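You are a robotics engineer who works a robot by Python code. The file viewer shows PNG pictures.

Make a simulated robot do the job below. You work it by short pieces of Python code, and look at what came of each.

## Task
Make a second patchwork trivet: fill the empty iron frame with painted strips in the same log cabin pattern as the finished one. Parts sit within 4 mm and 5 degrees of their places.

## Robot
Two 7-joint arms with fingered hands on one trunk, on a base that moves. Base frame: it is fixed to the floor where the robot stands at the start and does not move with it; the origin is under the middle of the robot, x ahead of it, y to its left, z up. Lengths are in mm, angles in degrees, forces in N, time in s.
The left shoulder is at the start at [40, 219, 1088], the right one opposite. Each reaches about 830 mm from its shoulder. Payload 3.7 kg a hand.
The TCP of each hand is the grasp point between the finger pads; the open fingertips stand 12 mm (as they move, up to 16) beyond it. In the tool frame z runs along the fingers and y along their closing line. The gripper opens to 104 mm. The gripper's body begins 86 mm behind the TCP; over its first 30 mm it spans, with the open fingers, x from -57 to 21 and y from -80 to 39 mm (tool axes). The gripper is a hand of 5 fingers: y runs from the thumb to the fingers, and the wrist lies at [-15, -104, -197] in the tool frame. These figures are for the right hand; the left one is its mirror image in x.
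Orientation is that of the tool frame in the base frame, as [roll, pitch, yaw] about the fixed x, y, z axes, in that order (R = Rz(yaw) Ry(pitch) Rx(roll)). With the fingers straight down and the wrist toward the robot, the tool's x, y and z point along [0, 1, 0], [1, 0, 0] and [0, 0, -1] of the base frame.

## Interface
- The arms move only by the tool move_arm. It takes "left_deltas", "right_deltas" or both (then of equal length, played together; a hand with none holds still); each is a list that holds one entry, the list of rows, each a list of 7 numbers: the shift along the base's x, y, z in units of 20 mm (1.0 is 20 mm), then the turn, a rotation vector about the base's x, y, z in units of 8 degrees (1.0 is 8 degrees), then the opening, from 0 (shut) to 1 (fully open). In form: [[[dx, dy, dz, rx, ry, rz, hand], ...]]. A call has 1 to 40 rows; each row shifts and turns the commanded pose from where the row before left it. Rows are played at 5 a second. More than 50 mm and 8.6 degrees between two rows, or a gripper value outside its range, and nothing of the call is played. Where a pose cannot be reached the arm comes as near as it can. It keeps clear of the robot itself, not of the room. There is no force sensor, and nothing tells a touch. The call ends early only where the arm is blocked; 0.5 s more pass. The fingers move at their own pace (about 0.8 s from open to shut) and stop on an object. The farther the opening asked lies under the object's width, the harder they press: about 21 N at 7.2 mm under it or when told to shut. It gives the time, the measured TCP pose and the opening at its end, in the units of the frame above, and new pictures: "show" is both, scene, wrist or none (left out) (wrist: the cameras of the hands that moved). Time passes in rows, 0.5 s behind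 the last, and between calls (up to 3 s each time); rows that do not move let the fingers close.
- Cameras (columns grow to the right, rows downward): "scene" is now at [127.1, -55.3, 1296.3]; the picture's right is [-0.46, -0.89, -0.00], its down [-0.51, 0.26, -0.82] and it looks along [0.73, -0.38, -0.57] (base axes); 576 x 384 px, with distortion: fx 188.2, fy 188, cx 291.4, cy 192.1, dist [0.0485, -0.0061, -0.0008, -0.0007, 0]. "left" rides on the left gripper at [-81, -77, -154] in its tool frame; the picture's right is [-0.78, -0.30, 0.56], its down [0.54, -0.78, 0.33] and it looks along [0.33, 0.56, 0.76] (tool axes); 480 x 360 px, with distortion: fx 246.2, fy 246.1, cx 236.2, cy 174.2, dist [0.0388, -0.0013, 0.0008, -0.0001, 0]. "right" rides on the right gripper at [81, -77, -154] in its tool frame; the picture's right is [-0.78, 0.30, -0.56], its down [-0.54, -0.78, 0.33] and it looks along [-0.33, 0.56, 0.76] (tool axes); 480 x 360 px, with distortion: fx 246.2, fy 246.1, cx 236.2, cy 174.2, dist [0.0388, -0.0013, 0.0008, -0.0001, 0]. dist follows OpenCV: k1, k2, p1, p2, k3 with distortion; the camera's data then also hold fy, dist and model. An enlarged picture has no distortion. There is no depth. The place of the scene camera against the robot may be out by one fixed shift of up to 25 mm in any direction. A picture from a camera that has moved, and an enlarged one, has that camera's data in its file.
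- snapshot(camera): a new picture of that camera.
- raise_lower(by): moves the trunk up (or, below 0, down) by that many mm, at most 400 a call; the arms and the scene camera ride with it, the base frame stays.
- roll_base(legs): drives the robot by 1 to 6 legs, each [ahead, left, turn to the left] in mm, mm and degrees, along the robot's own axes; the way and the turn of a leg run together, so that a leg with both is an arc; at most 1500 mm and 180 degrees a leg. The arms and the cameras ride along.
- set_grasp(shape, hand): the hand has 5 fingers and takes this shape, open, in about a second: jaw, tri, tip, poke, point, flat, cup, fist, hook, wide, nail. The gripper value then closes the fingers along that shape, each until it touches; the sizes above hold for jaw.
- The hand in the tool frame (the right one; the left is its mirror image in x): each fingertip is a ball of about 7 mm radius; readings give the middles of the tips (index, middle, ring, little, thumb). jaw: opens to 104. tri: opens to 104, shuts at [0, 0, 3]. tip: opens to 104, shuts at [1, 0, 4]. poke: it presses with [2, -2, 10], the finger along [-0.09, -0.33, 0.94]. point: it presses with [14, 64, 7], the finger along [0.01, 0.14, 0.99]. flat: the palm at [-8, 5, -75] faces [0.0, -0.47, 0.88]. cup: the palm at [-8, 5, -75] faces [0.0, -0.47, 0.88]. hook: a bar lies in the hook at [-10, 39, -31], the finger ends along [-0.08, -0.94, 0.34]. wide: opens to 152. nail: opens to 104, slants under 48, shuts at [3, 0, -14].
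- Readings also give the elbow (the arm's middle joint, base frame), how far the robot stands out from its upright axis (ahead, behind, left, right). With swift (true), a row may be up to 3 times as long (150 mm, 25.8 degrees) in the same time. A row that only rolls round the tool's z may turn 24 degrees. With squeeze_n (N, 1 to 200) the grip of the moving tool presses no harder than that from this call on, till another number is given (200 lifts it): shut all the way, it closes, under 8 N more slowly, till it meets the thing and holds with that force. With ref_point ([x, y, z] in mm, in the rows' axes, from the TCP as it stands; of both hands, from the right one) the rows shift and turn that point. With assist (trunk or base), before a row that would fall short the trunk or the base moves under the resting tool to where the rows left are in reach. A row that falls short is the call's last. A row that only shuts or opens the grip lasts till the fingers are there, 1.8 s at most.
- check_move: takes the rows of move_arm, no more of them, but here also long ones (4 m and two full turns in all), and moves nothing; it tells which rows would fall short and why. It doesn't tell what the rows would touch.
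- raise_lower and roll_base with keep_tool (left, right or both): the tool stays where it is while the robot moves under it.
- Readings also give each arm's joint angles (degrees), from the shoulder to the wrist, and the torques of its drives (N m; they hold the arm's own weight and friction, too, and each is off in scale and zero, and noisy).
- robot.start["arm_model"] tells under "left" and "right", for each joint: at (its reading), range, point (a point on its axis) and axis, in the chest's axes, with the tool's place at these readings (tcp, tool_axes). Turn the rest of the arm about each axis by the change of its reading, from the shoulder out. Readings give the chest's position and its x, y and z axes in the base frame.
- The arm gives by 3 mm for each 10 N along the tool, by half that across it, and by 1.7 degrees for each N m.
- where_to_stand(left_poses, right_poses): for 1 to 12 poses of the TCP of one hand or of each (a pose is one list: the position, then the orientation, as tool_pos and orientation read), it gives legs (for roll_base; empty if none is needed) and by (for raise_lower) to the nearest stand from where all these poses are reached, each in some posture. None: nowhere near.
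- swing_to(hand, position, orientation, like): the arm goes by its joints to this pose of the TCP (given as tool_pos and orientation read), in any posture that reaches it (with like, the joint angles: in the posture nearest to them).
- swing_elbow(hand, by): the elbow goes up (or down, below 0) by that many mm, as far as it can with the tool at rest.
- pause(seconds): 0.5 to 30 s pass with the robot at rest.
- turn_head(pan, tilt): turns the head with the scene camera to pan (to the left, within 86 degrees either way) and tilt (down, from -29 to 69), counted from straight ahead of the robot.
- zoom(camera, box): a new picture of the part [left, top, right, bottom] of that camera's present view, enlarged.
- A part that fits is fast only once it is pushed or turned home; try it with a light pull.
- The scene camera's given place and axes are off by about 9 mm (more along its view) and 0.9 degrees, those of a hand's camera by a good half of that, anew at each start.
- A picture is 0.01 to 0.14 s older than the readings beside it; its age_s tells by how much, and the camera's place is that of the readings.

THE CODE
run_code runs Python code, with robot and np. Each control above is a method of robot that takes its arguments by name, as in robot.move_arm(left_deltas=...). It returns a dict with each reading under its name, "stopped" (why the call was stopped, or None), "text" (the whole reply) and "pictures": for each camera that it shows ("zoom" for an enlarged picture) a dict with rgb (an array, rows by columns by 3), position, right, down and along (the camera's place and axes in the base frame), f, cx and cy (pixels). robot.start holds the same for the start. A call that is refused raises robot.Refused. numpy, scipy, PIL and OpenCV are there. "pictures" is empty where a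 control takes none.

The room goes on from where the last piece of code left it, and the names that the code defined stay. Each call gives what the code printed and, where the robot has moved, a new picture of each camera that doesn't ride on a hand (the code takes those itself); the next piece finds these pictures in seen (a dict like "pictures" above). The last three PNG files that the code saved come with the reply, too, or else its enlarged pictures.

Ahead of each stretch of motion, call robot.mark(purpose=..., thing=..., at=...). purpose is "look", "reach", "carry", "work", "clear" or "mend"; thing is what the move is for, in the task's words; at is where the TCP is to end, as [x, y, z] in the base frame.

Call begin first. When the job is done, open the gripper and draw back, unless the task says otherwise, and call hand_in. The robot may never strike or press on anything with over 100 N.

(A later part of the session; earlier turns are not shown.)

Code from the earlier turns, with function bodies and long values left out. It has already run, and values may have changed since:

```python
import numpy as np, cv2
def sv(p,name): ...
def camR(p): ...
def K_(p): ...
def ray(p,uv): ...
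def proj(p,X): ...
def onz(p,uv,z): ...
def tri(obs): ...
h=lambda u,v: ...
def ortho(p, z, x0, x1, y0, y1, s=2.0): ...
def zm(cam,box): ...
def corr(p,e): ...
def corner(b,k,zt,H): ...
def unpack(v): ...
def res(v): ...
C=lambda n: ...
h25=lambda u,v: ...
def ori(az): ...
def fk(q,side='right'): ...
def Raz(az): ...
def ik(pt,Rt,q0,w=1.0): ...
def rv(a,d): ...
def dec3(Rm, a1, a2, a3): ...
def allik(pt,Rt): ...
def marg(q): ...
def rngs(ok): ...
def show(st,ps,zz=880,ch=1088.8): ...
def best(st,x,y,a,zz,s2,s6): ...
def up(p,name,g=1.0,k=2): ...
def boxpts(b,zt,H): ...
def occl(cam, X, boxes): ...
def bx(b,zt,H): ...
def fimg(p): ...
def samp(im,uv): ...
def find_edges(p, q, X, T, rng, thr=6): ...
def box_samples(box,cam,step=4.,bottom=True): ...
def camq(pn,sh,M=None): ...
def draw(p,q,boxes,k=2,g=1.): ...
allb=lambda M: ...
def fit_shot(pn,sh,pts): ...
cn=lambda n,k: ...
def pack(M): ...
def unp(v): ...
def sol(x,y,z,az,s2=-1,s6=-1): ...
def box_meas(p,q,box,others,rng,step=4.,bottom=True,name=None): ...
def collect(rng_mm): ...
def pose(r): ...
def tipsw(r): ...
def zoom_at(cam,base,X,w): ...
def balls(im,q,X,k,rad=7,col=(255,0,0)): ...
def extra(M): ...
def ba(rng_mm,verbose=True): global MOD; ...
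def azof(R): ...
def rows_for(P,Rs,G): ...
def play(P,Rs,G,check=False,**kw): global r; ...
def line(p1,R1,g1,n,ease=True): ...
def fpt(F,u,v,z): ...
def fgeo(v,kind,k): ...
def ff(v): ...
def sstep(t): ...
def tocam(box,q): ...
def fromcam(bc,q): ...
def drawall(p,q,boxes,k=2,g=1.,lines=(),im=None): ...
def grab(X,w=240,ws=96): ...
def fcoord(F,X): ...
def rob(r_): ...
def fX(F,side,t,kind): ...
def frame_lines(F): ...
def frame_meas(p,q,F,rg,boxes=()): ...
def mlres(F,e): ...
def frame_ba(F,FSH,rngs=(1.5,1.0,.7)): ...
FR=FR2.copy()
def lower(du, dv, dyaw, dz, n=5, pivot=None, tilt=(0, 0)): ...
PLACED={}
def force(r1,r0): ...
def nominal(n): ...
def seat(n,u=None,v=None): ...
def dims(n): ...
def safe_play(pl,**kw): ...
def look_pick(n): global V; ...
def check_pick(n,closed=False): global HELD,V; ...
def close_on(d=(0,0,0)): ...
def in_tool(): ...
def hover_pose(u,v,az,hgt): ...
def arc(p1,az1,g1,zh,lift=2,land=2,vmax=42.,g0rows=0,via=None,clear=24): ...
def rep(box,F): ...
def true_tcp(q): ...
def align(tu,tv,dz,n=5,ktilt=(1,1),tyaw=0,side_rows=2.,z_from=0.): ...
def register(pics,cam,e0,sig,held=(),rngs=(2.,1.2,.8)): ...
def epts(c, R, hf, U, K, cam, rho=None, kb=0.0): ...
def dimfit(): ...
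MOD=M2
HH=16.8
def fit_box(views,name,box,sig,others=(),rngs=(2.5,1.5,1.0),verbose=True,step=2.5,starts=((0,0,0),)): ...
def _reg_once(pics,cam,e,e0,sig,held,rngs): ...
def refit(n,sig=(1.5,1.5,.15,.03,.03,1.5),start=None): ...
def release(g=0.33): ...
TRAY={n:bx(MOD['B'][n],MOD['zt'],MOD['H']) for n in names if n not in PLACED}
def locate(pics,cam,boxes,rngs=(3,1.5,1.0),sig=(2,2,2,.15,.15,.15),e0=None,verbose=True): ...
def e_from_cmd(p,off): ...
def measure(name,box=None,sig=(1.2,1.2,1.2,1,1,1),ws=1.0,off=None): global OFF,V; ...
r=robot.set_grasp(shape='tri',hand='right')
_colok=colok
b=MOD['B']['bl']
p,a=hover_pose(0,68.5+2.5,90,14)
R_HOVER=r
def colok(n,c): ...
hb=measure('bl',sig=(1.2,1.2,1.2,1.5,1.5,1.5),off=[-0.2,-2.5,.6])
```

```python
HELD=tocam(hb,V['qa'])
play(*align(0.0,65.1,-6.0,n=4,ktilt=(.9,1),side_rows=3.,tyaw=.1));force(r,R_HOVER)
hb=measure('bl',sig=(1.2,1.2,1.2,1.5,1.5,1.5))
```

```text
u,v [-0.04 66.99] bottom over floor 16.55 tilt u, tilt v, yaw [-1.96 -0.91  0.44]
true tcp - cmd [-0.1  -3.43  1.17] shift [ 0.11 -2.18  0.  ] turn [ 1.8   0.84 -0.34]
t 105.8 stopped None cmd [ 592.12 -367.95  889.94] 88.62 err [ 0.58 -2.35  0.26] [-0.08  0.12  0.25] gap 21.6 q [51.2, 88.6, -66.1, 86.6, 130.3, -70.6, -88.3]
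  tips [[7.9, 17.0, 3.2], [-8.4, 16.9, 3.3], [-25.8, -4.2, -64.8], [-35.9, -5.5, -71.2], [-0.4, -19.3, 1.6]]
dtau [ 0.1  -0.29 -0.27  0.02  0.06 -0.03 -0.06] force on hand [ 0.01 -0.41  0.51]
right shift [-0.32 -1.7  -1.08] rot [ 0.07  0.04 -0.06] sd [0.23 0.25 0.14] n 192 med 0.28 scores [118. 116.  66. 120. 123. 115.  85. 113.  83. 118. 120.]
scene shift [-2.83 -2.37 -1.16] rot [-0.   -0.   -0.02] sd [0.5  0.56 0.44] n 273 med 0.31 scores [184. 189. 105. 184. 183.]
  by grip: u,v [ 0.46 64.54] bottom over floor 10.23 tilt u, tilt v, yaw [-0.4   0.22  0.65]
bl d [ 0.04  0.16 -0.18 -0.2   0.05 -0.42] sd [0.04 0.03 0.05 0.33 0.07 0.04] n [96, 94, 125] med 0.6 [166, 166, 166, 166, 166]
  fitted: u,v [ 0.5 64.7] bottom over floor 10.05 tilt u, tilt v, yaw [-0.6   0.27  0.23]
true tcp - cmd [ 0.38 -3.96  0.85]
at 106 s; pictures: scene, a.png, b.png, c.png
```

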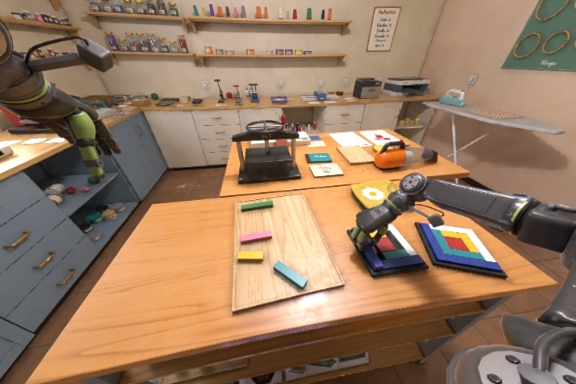

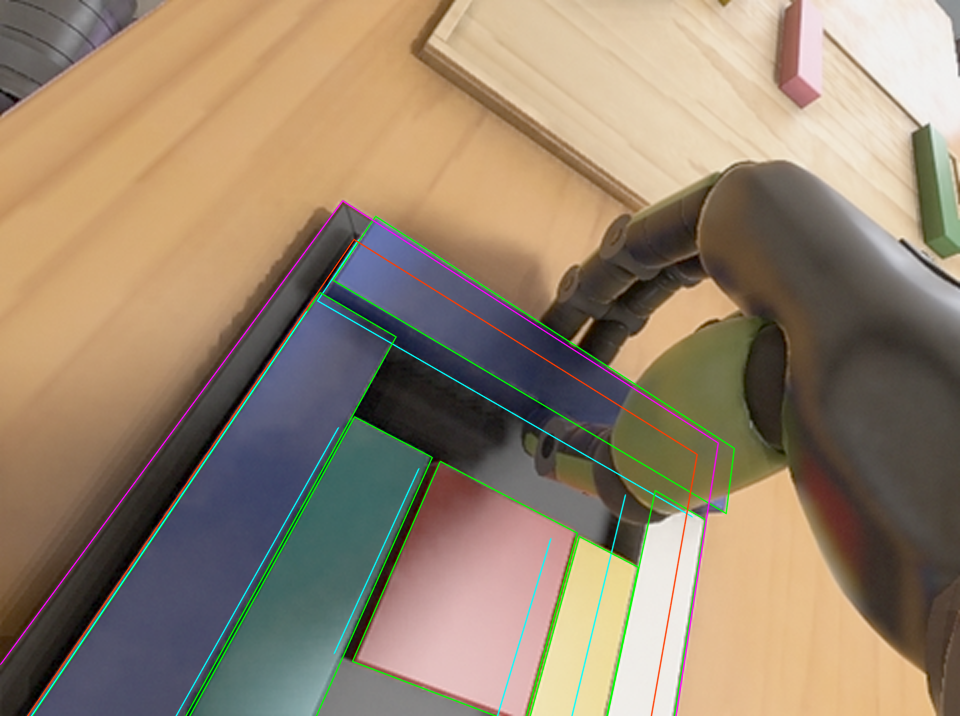

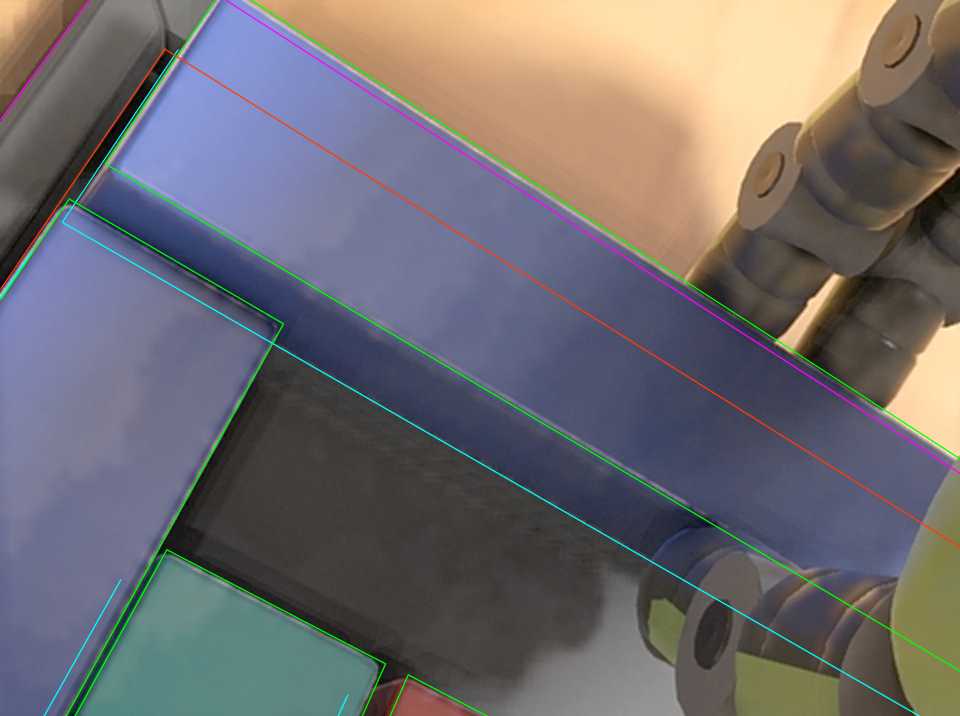

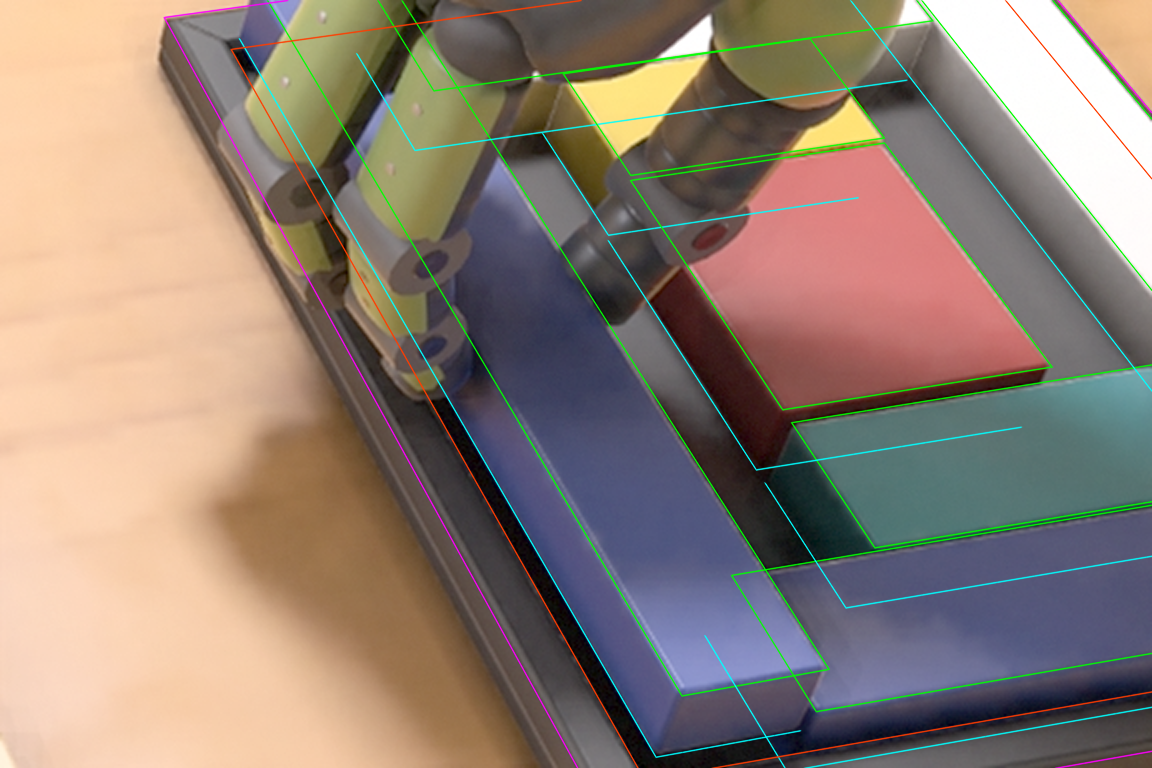

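```python
HELD=tocam(hb,V['qa'])
play(*align(0.0,65.5,-5.3,n=4,ktilt=(0,.5),side_rows=2.,tyaw=0));force(r,R_HOVER)
hb=measure('bl',sig=(1.2,1.2,1.2,1.5,1.5,1.5))
```

```text
u,v [ 0.5 64.7] bottom over floor 10.05 tilt u, tilt v, yaw [-0.6   0.27  0.23]
true tcp - cmd [ 0.38 -3.96  0.85] shift [-0.49  0.81  0.  ] turn [-0.   -0.13 -0.23]
t 107.1 stopped None cmd [ 591.63 -367.14  884.64] 88.39 err [-0.03 -2.96  1.96] [-0.17  0.26 -0.21] gap 21.6 q [50.7, 88.6, -66.4, 86.8, 130.4, -69.6, -88.3]
  tips [[7.9, 17.0, 3.2], [-8.4, 16.9, 3.3], [-25.8, -4.2, -64.8], [-35.9, -5.5, -71.2], [-0.4, -19.3, 1.6]]
dtau [ 0.17  0.12 -0.09 -0.64  0.07 -0.27 -0.1 ] force on hand [ 0.66  0.76 -0.92]
right shift [-0.89 -1.91 -1.35] rot [ 0.06  0.14 -0.11] sd [0.21 0.25 0.13] n 197 med 0.31 scores [127. 115.  90. 127.  94. 118. 132. 116. 125. 127. 118.]
scene shift [-3.05 -2.43 -1.14] rot [ 0.01 -0.01 -0.01] sd [0.5  0.56 0.46] n 273 med 0.36 scores [177. 179. 101. 177. 177.]
  by grip: u,v [-0.19 65.64] bottom over floor 5.07 tilt u, tilt v, yaw [-0.59  0.36 -0.24]
bl d [ 0.09  0.05  0.3   0.11 -0.62  0.29] sd [0.04 0.03 0.05 0.33 0.07 0.04] n [96, 105, 96] med 0.28 [195, 196, 195, 196, 195]
  fitted: u,v [-0.1  65.69] bottom over floor 5.38 tilt u, tilt v, yaw [-0.46 -0.26  0.04]
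true tcp - cmd [ 0.23 -3.82  1.17]
at 107 s; pictures: scene, a.png, b.png, c.png
```

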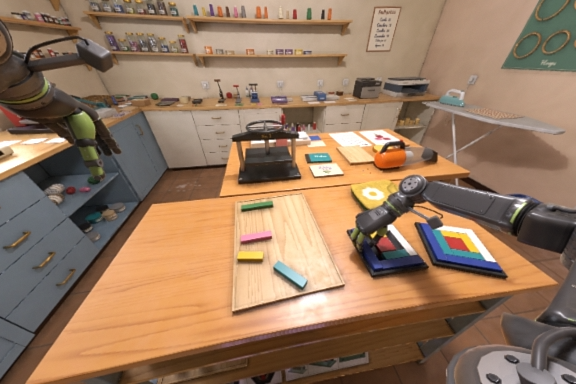

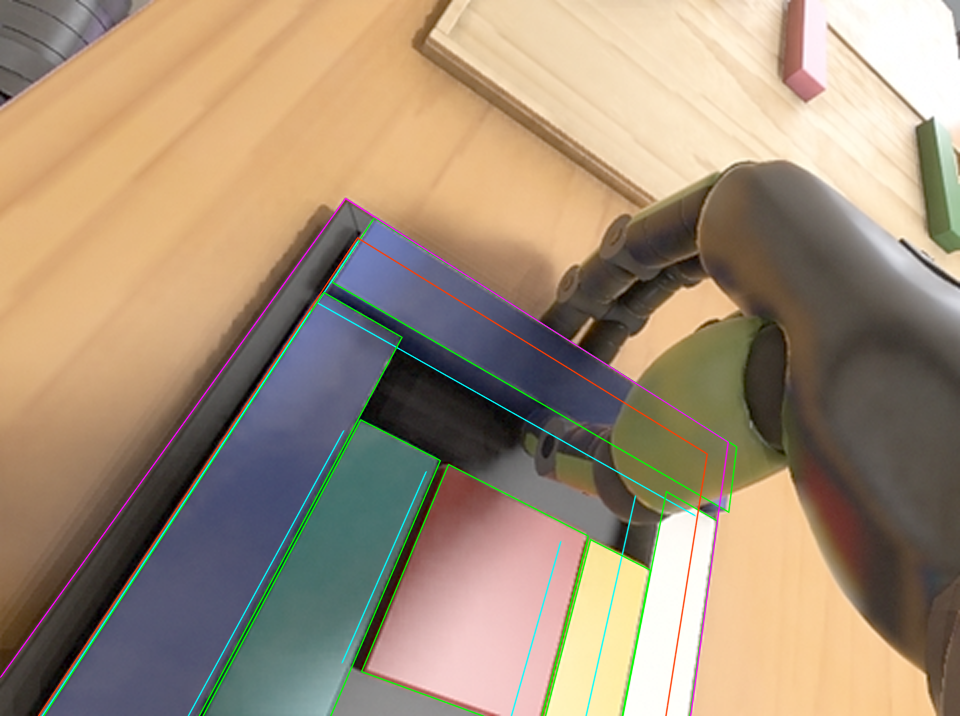

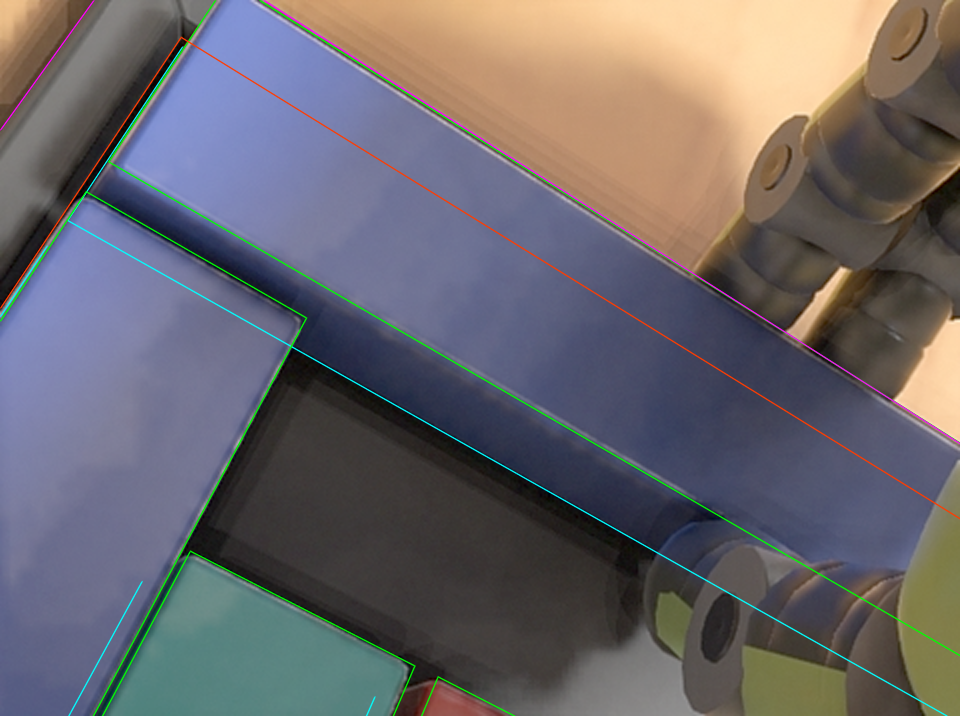

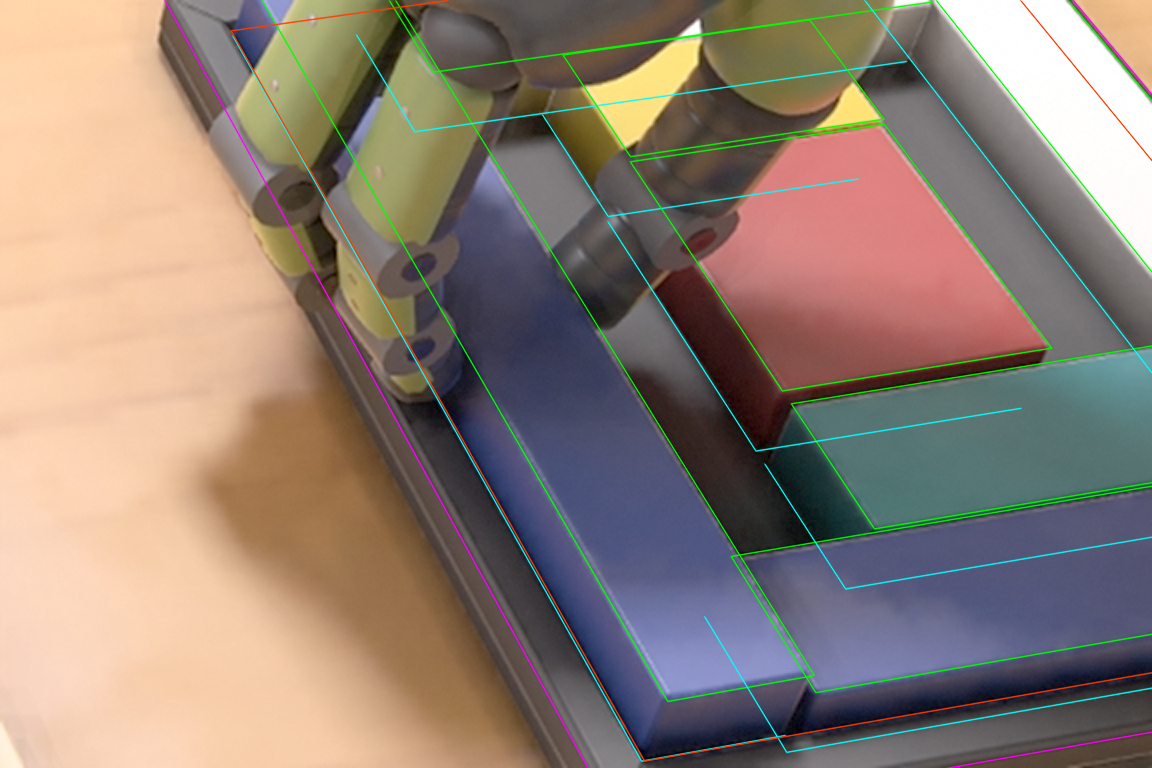

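```python
release(0.285)
hb=measure('bl',box=seat('bl',0,65.5),sig=(1.5,1.5,1.5,.5,.5,1.5));refit('bl',start=hb)
for n in ('rd','ys'): 
    old=PLACED[n];refit(n);PLACED[n]=old
```

```text
t 108.4 stopped None cmd [ 591.63 -367.14  884.64] 88.39 err [ 0.17 -3.26  2.06] [-0.17  0.26 -0.21] gap 28.4 q [50.7, 88.5, -66.4, 86.7, 130.4, -69.6, -88.3]
  tips [[9.4, 22.1, 3.8], [-9.3, 22.4, 3.8], [-25.1, -5.6, -59.2], [-37.0, -8.9, -64.3], [-0.2, -22.0, 3.0]]
right shift [-0.94 -2.15 -1.39] rot [ 0.11  0.17 -0.09] sd [0.2 0.2 0.1] n 219 med 0.25 scores [147. 131. 105. 147. 146. 131. 102. 131. 147. 146. 147.]
scene shift [-3.03 -2.55 -1.36] rot [ 0.01 -0.01 -0.01] sd [0.49 0.56 0.47] n 283 med 0.35 scores [182. 183. 164. 182. 182.]
bl d [ 0.1  -0.46  0.44 -0.41 -0.1  -0.07] sd [0.04 0.03 0.05 0.29 0.07 0.04] n [93, 94, 88] med 0.29 [193, 193, 193, 193, 193]
  fitted: u,v [ 0.11 65.04] bottom over floor 0.44 tilt u, tilt v, yaw [-0.4  -0.11 -0.07]
true tcp - cmd [ 0.44 -4.22  1.29]
bl d [-0.02  0.01  0.43 -0.01 -0.01 -0.03] sd [0.05 0.03 0.04 0.03 0.03 0.05] n [0, 23, 0, 0, 71, 0, 0, 101] med 0.35 [114]
u,v [ 0.09 65.05] bottom over floor 0.43 tilt u, tilt v, yaw [-0.01 -0.01 -0.03]
rd d [-0.03  0.01  0.21 -0.01  0.    0.67] sd [0.05 0.02 0.05 0.03 0.03 0.08] n [0, 0, 7, 0, 0, 68, 0, 72] med 0.36 [96]
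u,v [ 1.17 -0.09] bottom over floor 0.21 tilt u, tilt v, yaw [-0.01  0.    0.67]
ys d [ 0.11  0.14  0.01 -0.    0.    0.02] sd [0.16 0.05 0.09 0.03 0.03 0.33] n [0, 0, 0, 0, 0, 29, 0, 25] med 0.11 [42]
u,v [40.41 -0.61] bottom over floor 0.01 tilt u, tilt v, yaw [-0.    0.    0.02]
at 108 s; pictures: scene, a.png, b.png, c.png
```

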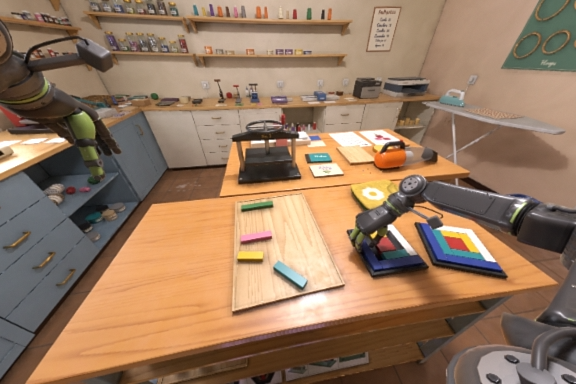

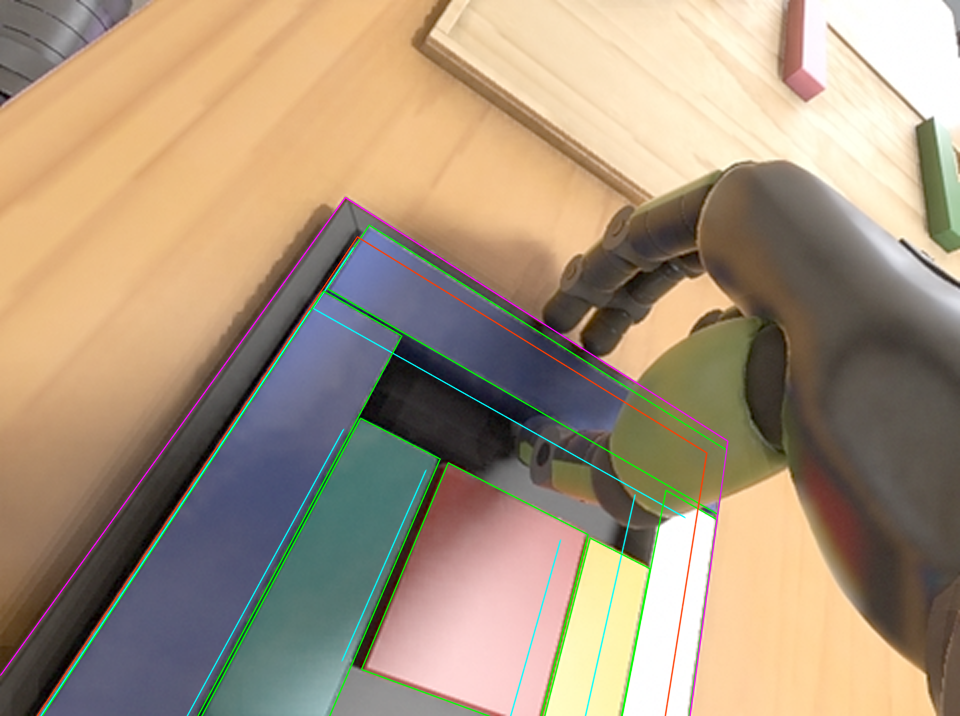

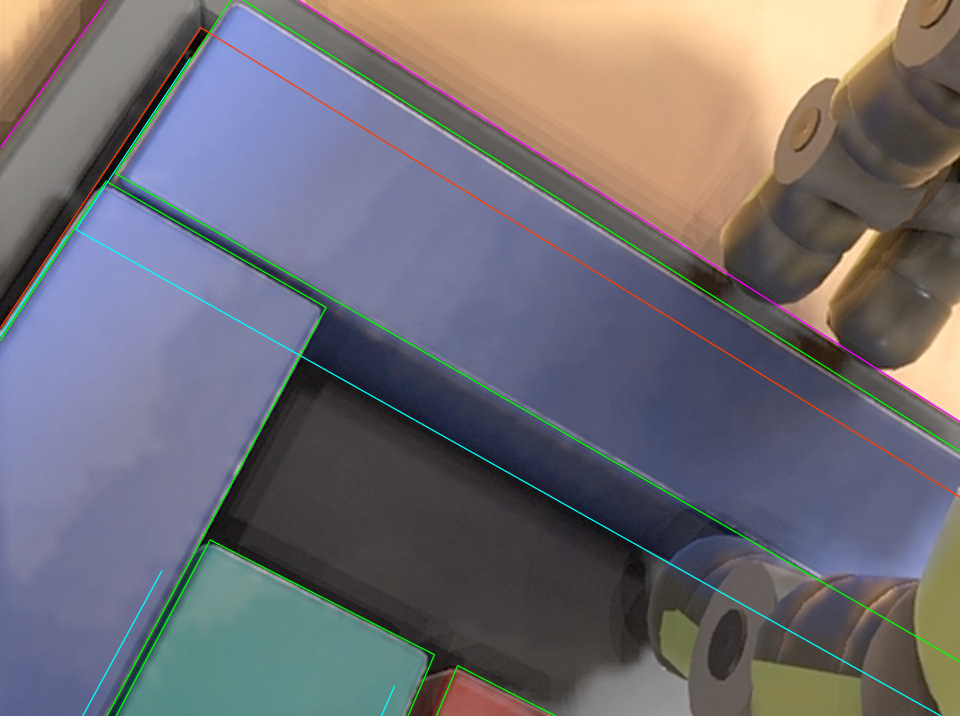

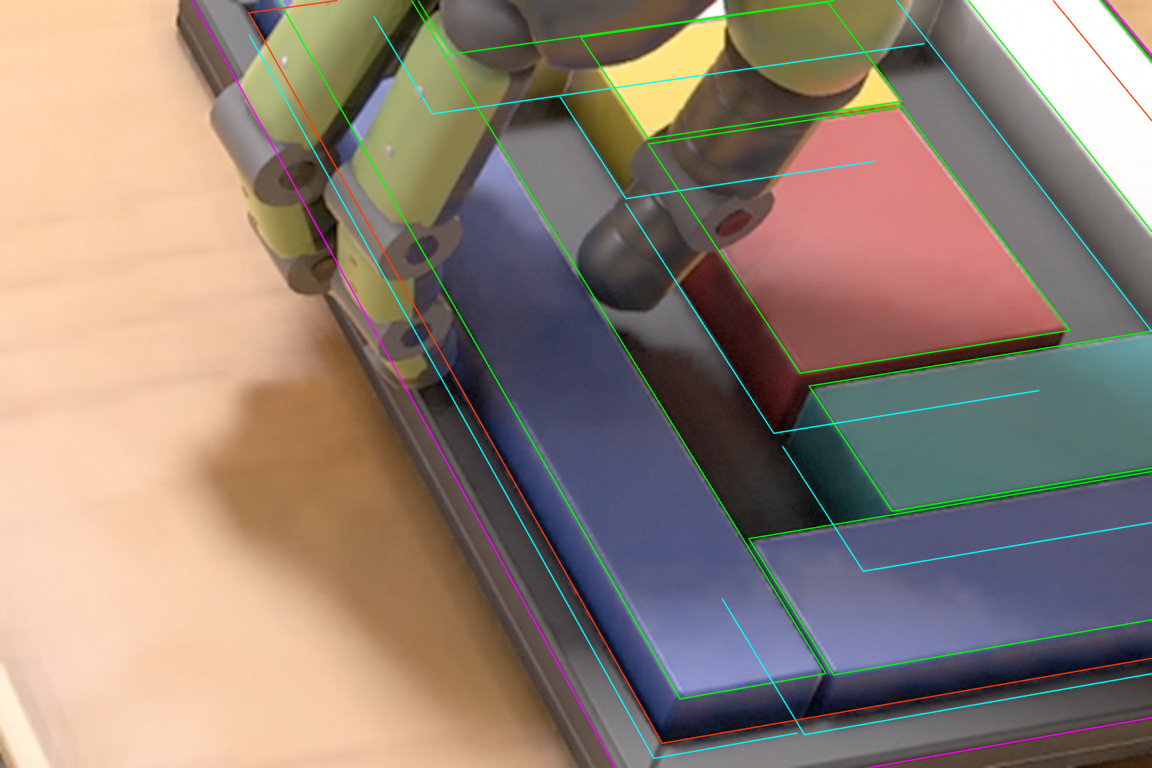

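```python
PLACED['bl']=seat('bl',0.1,65.05)
TRAY.pop('bl');b=MOD['B']['yl']
robot.mark(purpose="reach",thing="long yellow strip",at=[b[0],b[1],883.5])
safe_play(arc([b[0],b[1]+.3,883.5],b[2],0.35,928,g0rows=2))
check_pick('yl')
```

```text
t 113.0 stopped None cmd [635.48  -9.26 883.5 ] -12.98 err [ 0.42 -1.44  1.4 ] [-0.07  0.12 -0.02] gap 34.3 q [61.0, 28.8, -71.9, 108.3, 29.0, -105.0, 92.5]
  tips [[9.5, 25.2, 3.9], [-8.5, 24.9, 4.0], [-24.5, -6.6, -55.8], [-35.5, -8.1, -61.9], [0.1, -26.0, 3.3]]
right shift [ 0.7   0.83 -0.27] rot [-0.16  0.03  0.04] n 353 med 0.24
scene shift [-3.7  -1.87 -0.56] rot [ 0.03 -0.02 -0.03] n 137 med 0.23
true tcp [637.24  -9.26 883.91] vs cmd [1.75 0.   0.41] piece in tool [-0.69 -1.64  1.32]
at 113 s; pictures: scene, a.png, b.png, c.png
```

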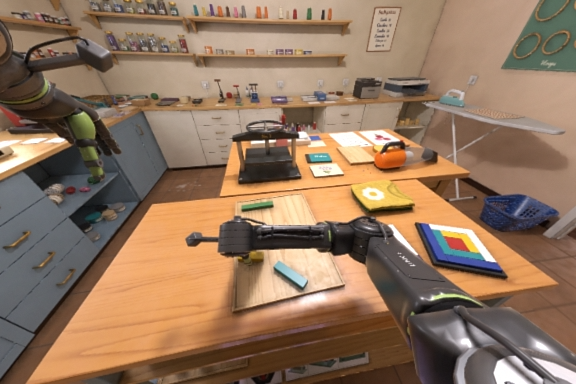

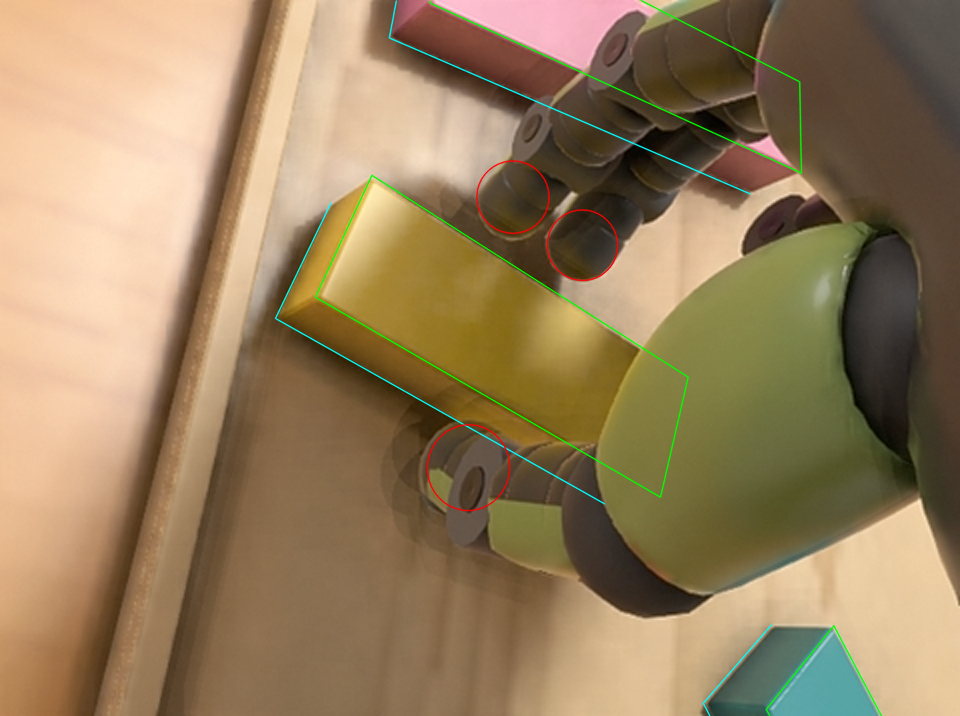

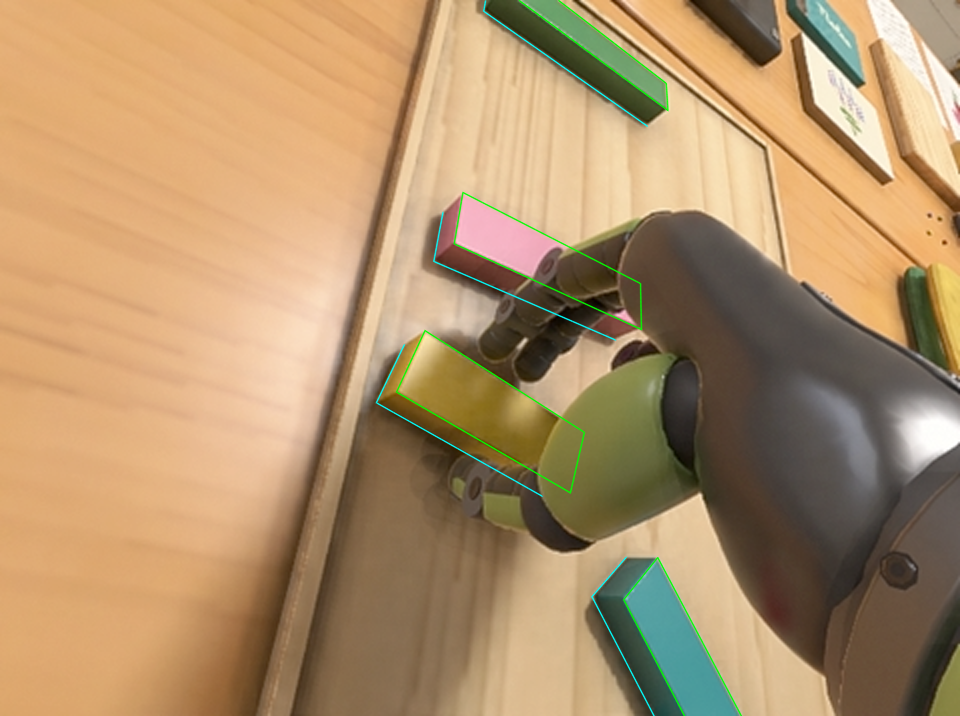

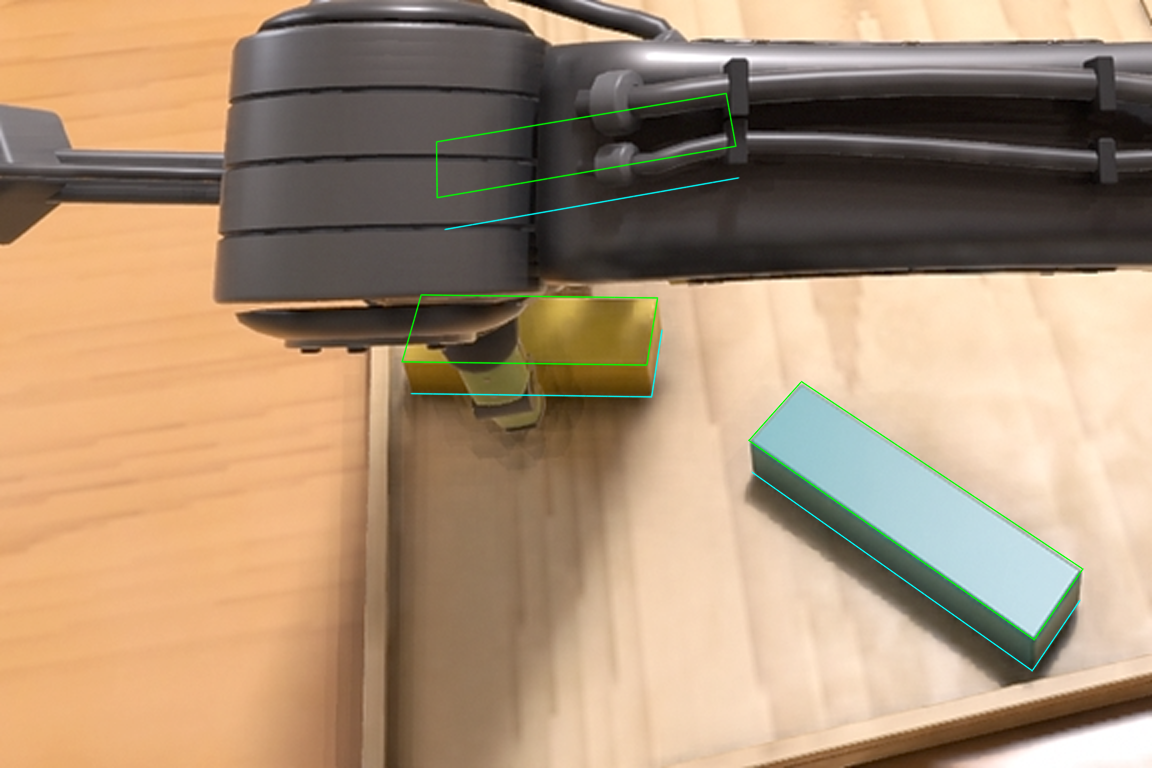

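```python
close_on([-1.0,-0.2,1.1]);check_pick('yl',True)
assert 16<r['right_finger_gap']<26
p,a=hover_pose(13.05,-39.65+3.0,90,20.5);print(p,a)
robot.mark(purpose="carry",thing="long yellow strip",at=[float(p[0]),float(p[1]),894])
safe_play(arc(p,a,0.0,934,land=1,clear=6));R_HOVER=r
hb=measure('yl',sig=(1.2,1.2,1.2,1.5,1.5,1.5),off=[0,-3,.5])
```

```text
t 114.7 stopped None cmd [634.48  -9.46 884.6 ] -12.98 err [ 1.32 -1.14  0.1 ] [ 0.04  0.19 -0.02] gap 21.1 q [61.0, 28.9, -71.8, 108.8, 29.2, -105.3, 92.6]
  tips [[9.3, 16.8, 3.8], [-9.4, 17.3, 4.4], [-25.4, -7.4, -59.2], [-36.3, -8.8, -66.0], [-0.1, -19.2, 3.1]]
right shift [0.72 0.6  0.23] rot [-0.04 -0.06 -0.02] n 244 med 0.17
scene shift [-3.48 -1.93 -0.88] rot [ 0.02 -0.01 -0.03] n 90 med 0.2
yl d [ 0.29 -0.08  0.18  0.56  1.6   2.05] sd [0.1  0.05 0.16 0.39 0.4  0.27] n [87, 71] med 0.49 [90]
true tcp [635.79  -9.72 885.33] vs cmd [ 1.31 -0.26  0.73] piece in tool [ 0.07 -0.03  2.56]
[ 600.55 -473.83  902.97] 85.89203209868643
t 119.0 stopped None cmd [ 600.55 -473.83  902.97] 85.89 err [ 0.45 -0.27 -0.27] [ 0.02  0.2  -0.39] gap 21.4 q [53.0, 88.9, -65.7, 67.2, 131.6, -82.5, -99.7]
  tips [[9.3, 16.8, 3.8], [-9.4, 17.3, 4.4], [-25.1, -4.2, -66.6], [-36.8, -5.7, -71.6], [0.3, -20.4, 2.9]]
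right shift [-0.31 -2.18  0.77] rot [ 0.11  0.05 -0.18] sd [0.23 0.19 0.08] n 292 med 0.24 scores [219. 159. 219. 219. 219. 130. 219. 159. 219. 219. 219.]
scene shift [-2.92 -2.63 -1.55] rot [ 0.   -0.03 -0.05] sd [0.41 0.55 0.35] n 385 med 0.34 scores [262. 262. 173. 262. 262.]
  by grip: u,v [ 13.04 -39.71] bottom over floor 20.73 tilt u, tilt v, yaw [-1.56  0.45 -0.09]
yl d [ 0.18 -0.93  0.07 -1.2  -0.56 -0.66] sd [0.05 0.03 0.05 0.44 0.13 0.08] n [70, 82, 63] med 0.32 [151, 151, 151, 151, 151]
  fitted: u,v [ 13.25 -40.63] bottom over floor 20.8 tilt u, tilt v, yaw [-2.74 -0.13 -0.78]
true tcp - cmd [-0.08 -3.08  0.23]
at 119 s; pictures: scene, a.png, b.png, c.png
```

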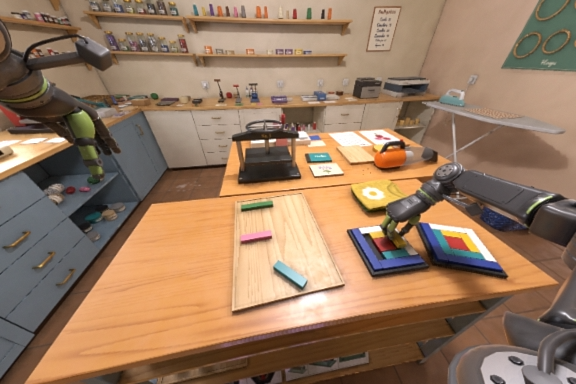

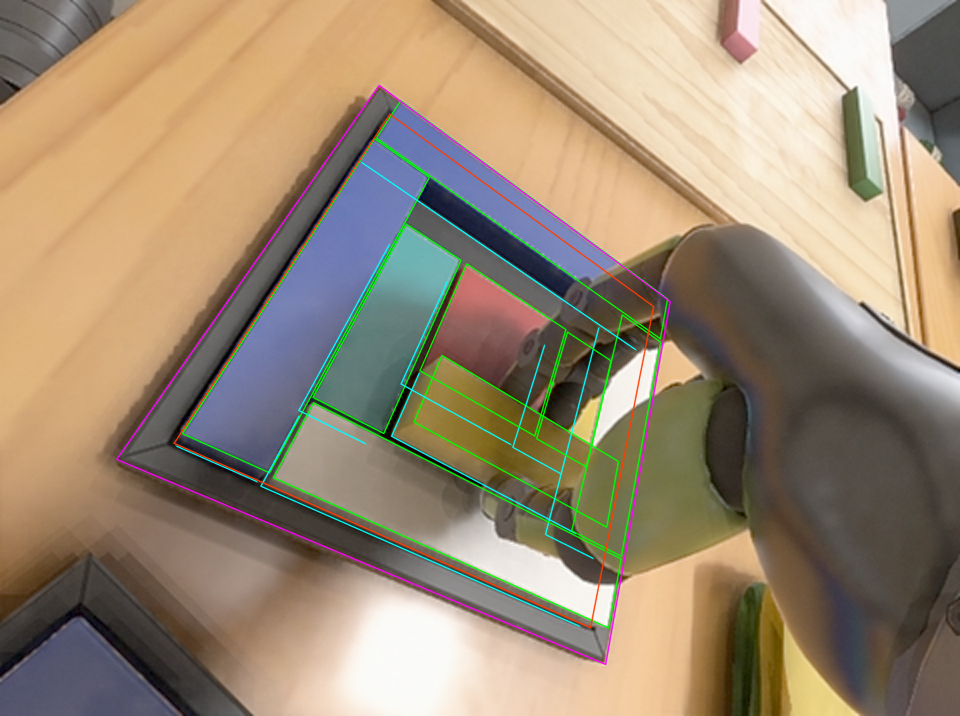

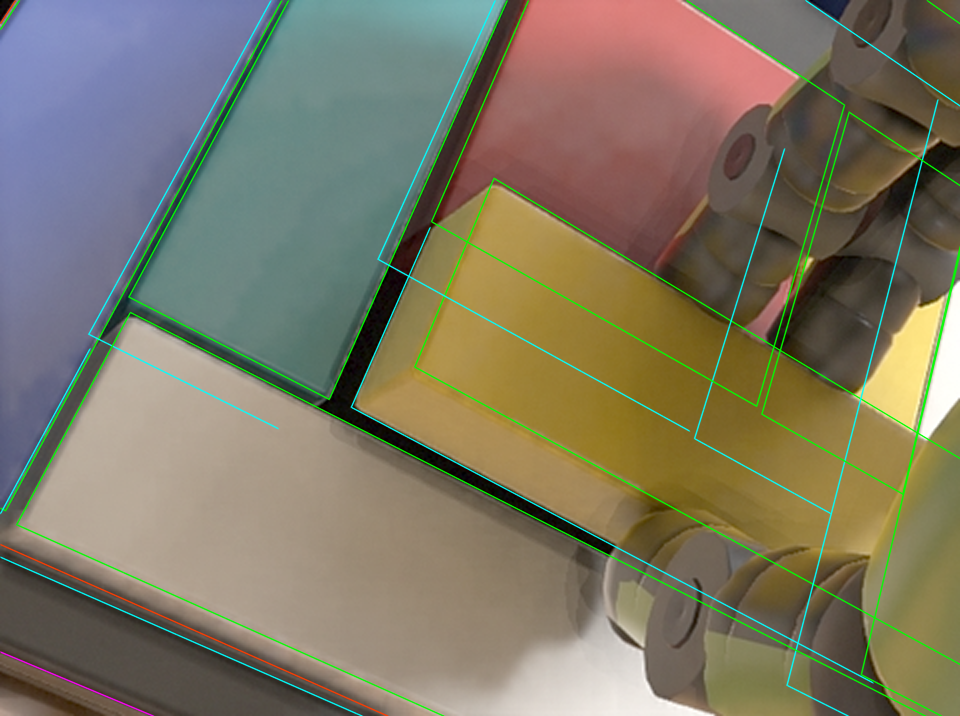

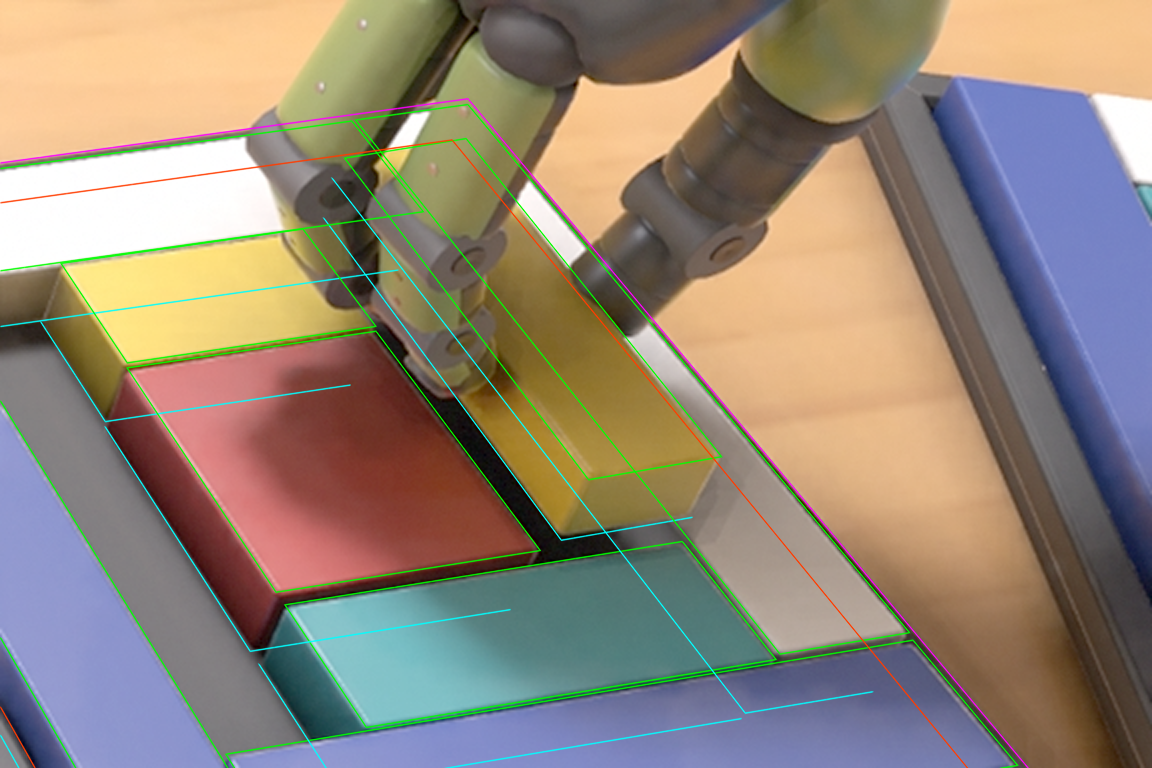

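```python
HELD=tocam(hb,V['qa'])
play(*align(13.05,-39.5,-2.3,n=3,ktilt=(.7,.5),side_rows=3.,tyaw=0));force(r,R_HOVER)
hb=measure('yl',sig=(1.2,1.2,1.2,1.5,1.5,1.5))
def slot_report(hb):
    c,R,hf=hb;X=np.array([c+R@(np.array(s_)*hf) for s_ in [(1,1,-1),(1,-1,-1),(-1,1,-1),(-1,-1,-1)]]);f_=fcoord(FR,X);f_[:,2]-=FR[3]-FR[6]+HH
    print('bottom corners (u,v,over tops)\n',f_[np.lexsort((f_[:,1].round(-1),f_[:,0].round(-1)))])
slot_report(hb)
for n in ('wl','rd','ys','ts','ws'): 
    old=PLACED[n];refit(n);PLACED[n]=old
```

```text
u,v [ 13.25 -40.63] bottom over floor 20.8 tilt u, tilt v, yaw [-2.74 -0.13 -0.78]
true tcp - cmd [-0.08 -3.08  0.23] shift [-0.17  0.77  0.  ] turn [ 1.92 -0.    0.78]
t 119.9 stopped None cmd [ 600.38 -473.06  900.67] 86.67 err [-0.08 -2.94  0.73] [-0.02 -0.02 -0.27] gap 21.4 q [52.6, 88.3, -65.9, 65.3, 133.6, -83.7, -102.1]
  tips [[9.3, 16.8, 3.8], [-9.4, 17.3, 4.4], [-25.1, -4.2, -66.6], [-36.8, -5.7, -71.6], [0.3, -20.4, 2.9]]
dtau [-1.06 -0.59 -0.29 -0.74  0.09 -0.24 -0.15] force on hand [ 0.51 -0.2   0.55]
right shift [-1.11 -2.15 -0.94] rot [ 0.01  0.03 -0.03] sd [0.23 0.18 0.09] n 325 med 0.27 scores [234. 194. 233. 209. 234. 192. 235. 237. 220. 235. 234.]
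scene shift [-3.08 -2.67 -1.49] rot [ 0.01 -0.02 -0.04] sd [0.42 0.55 0.35] n 384 med 0.32 scores [262. 263. 179. 262. 263.]
  by grip: u,v [ 13.11 -40.53] bottom over floor 19.03 tilt u, tilt v, yaw [-0.94 -0.4  -0.13]
yl d [-0.01  0.1  -0.2  -0.15  0.1   0.02] sd [0.05 0.04 0.05 0.43 0.13 0.09] n [74, 81, 67] med 0.34 [152, 152, 152, 152, 152]
  fitted: u,v [ 13.1  -40.43] bottom over floor 18.83 tilt u, tilt v, yaw [-1.1  -0.31 -0.11]
true tcp - cmd [-0.11 -4.09  0.78]
bottom corners (u,v,over tops)
 [[-25.38 -53.02   2.06]
 [-25.33 -28.03   1.58]
 [ 51.62 -53.16   2.49]
 [ 51.67 -28.16   2.01]]
wl d [ 0.02 -0.06 -0.13  0.01  0.01 -0.02] sd [0.08 0.05 0.05 0.03 0.03 0.05] n [0, 10, 3, 0, 8, 53, 0, 57] med 0.55 [71]
u,v [ 13.52 -65.68] bottom over floor -0.13 tilt u, tilt v, yaw [ 0.01  0.01 -0.02]
rd d [ 0.3   0.29 -0.01 -0.   -0.    0.76] sd [0.12 0.05 0.06 0.03 0.03 0.2 ] n [0, 0, 0, 0, 34, 0, 0, 59] med 0.27 [70]
u,v [1.49 0.2 ] bottom over floor -0.01 tilt u, tilt v, yaw [-0.   -0.    0.76]
ys d [-0.07  0.45  0.02 -0.   -0.    0.34] sd [0.19 0.15 0.15 0.03 0.03 0.5 ] n [0, 0, 0, 0, 1, 0, 0, 43] med 0.14 [35]
u,v [40.22 -0.3 ] bottom over floor 0.02 tilt u, tilt v, yaw [-0.   -0.    0.34]
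ts d [ 0.08  0.01  0.02 -0.01 -0.    0.16] sd [0.04 0.06 0.07 0.03 0.03 0.07] n [0, 4, 0, 0, 47, 0, 0, 59] med 0.28 [80]
u,v [-39.37 -13.18] bottom over floor 0.02 tilt u, tilt v, yaw [-0.01 -0.    0.16]
ws d [ 0.02  0.53  0.02  0.   -0.   -0.11] sd [0.13 0.25 0.15 0.03 0.03 0.09] n [0, 0, 0, 0, 11, 0, 0, 60] med 0.25 [52]
u,v [65.46 -0.07] bottom over floor 0.02 tilt u, tilt v, yaw [ 0.   -0.   -0.11]
at 120 s; pictures: scene, a.png, b.png, c.png
```

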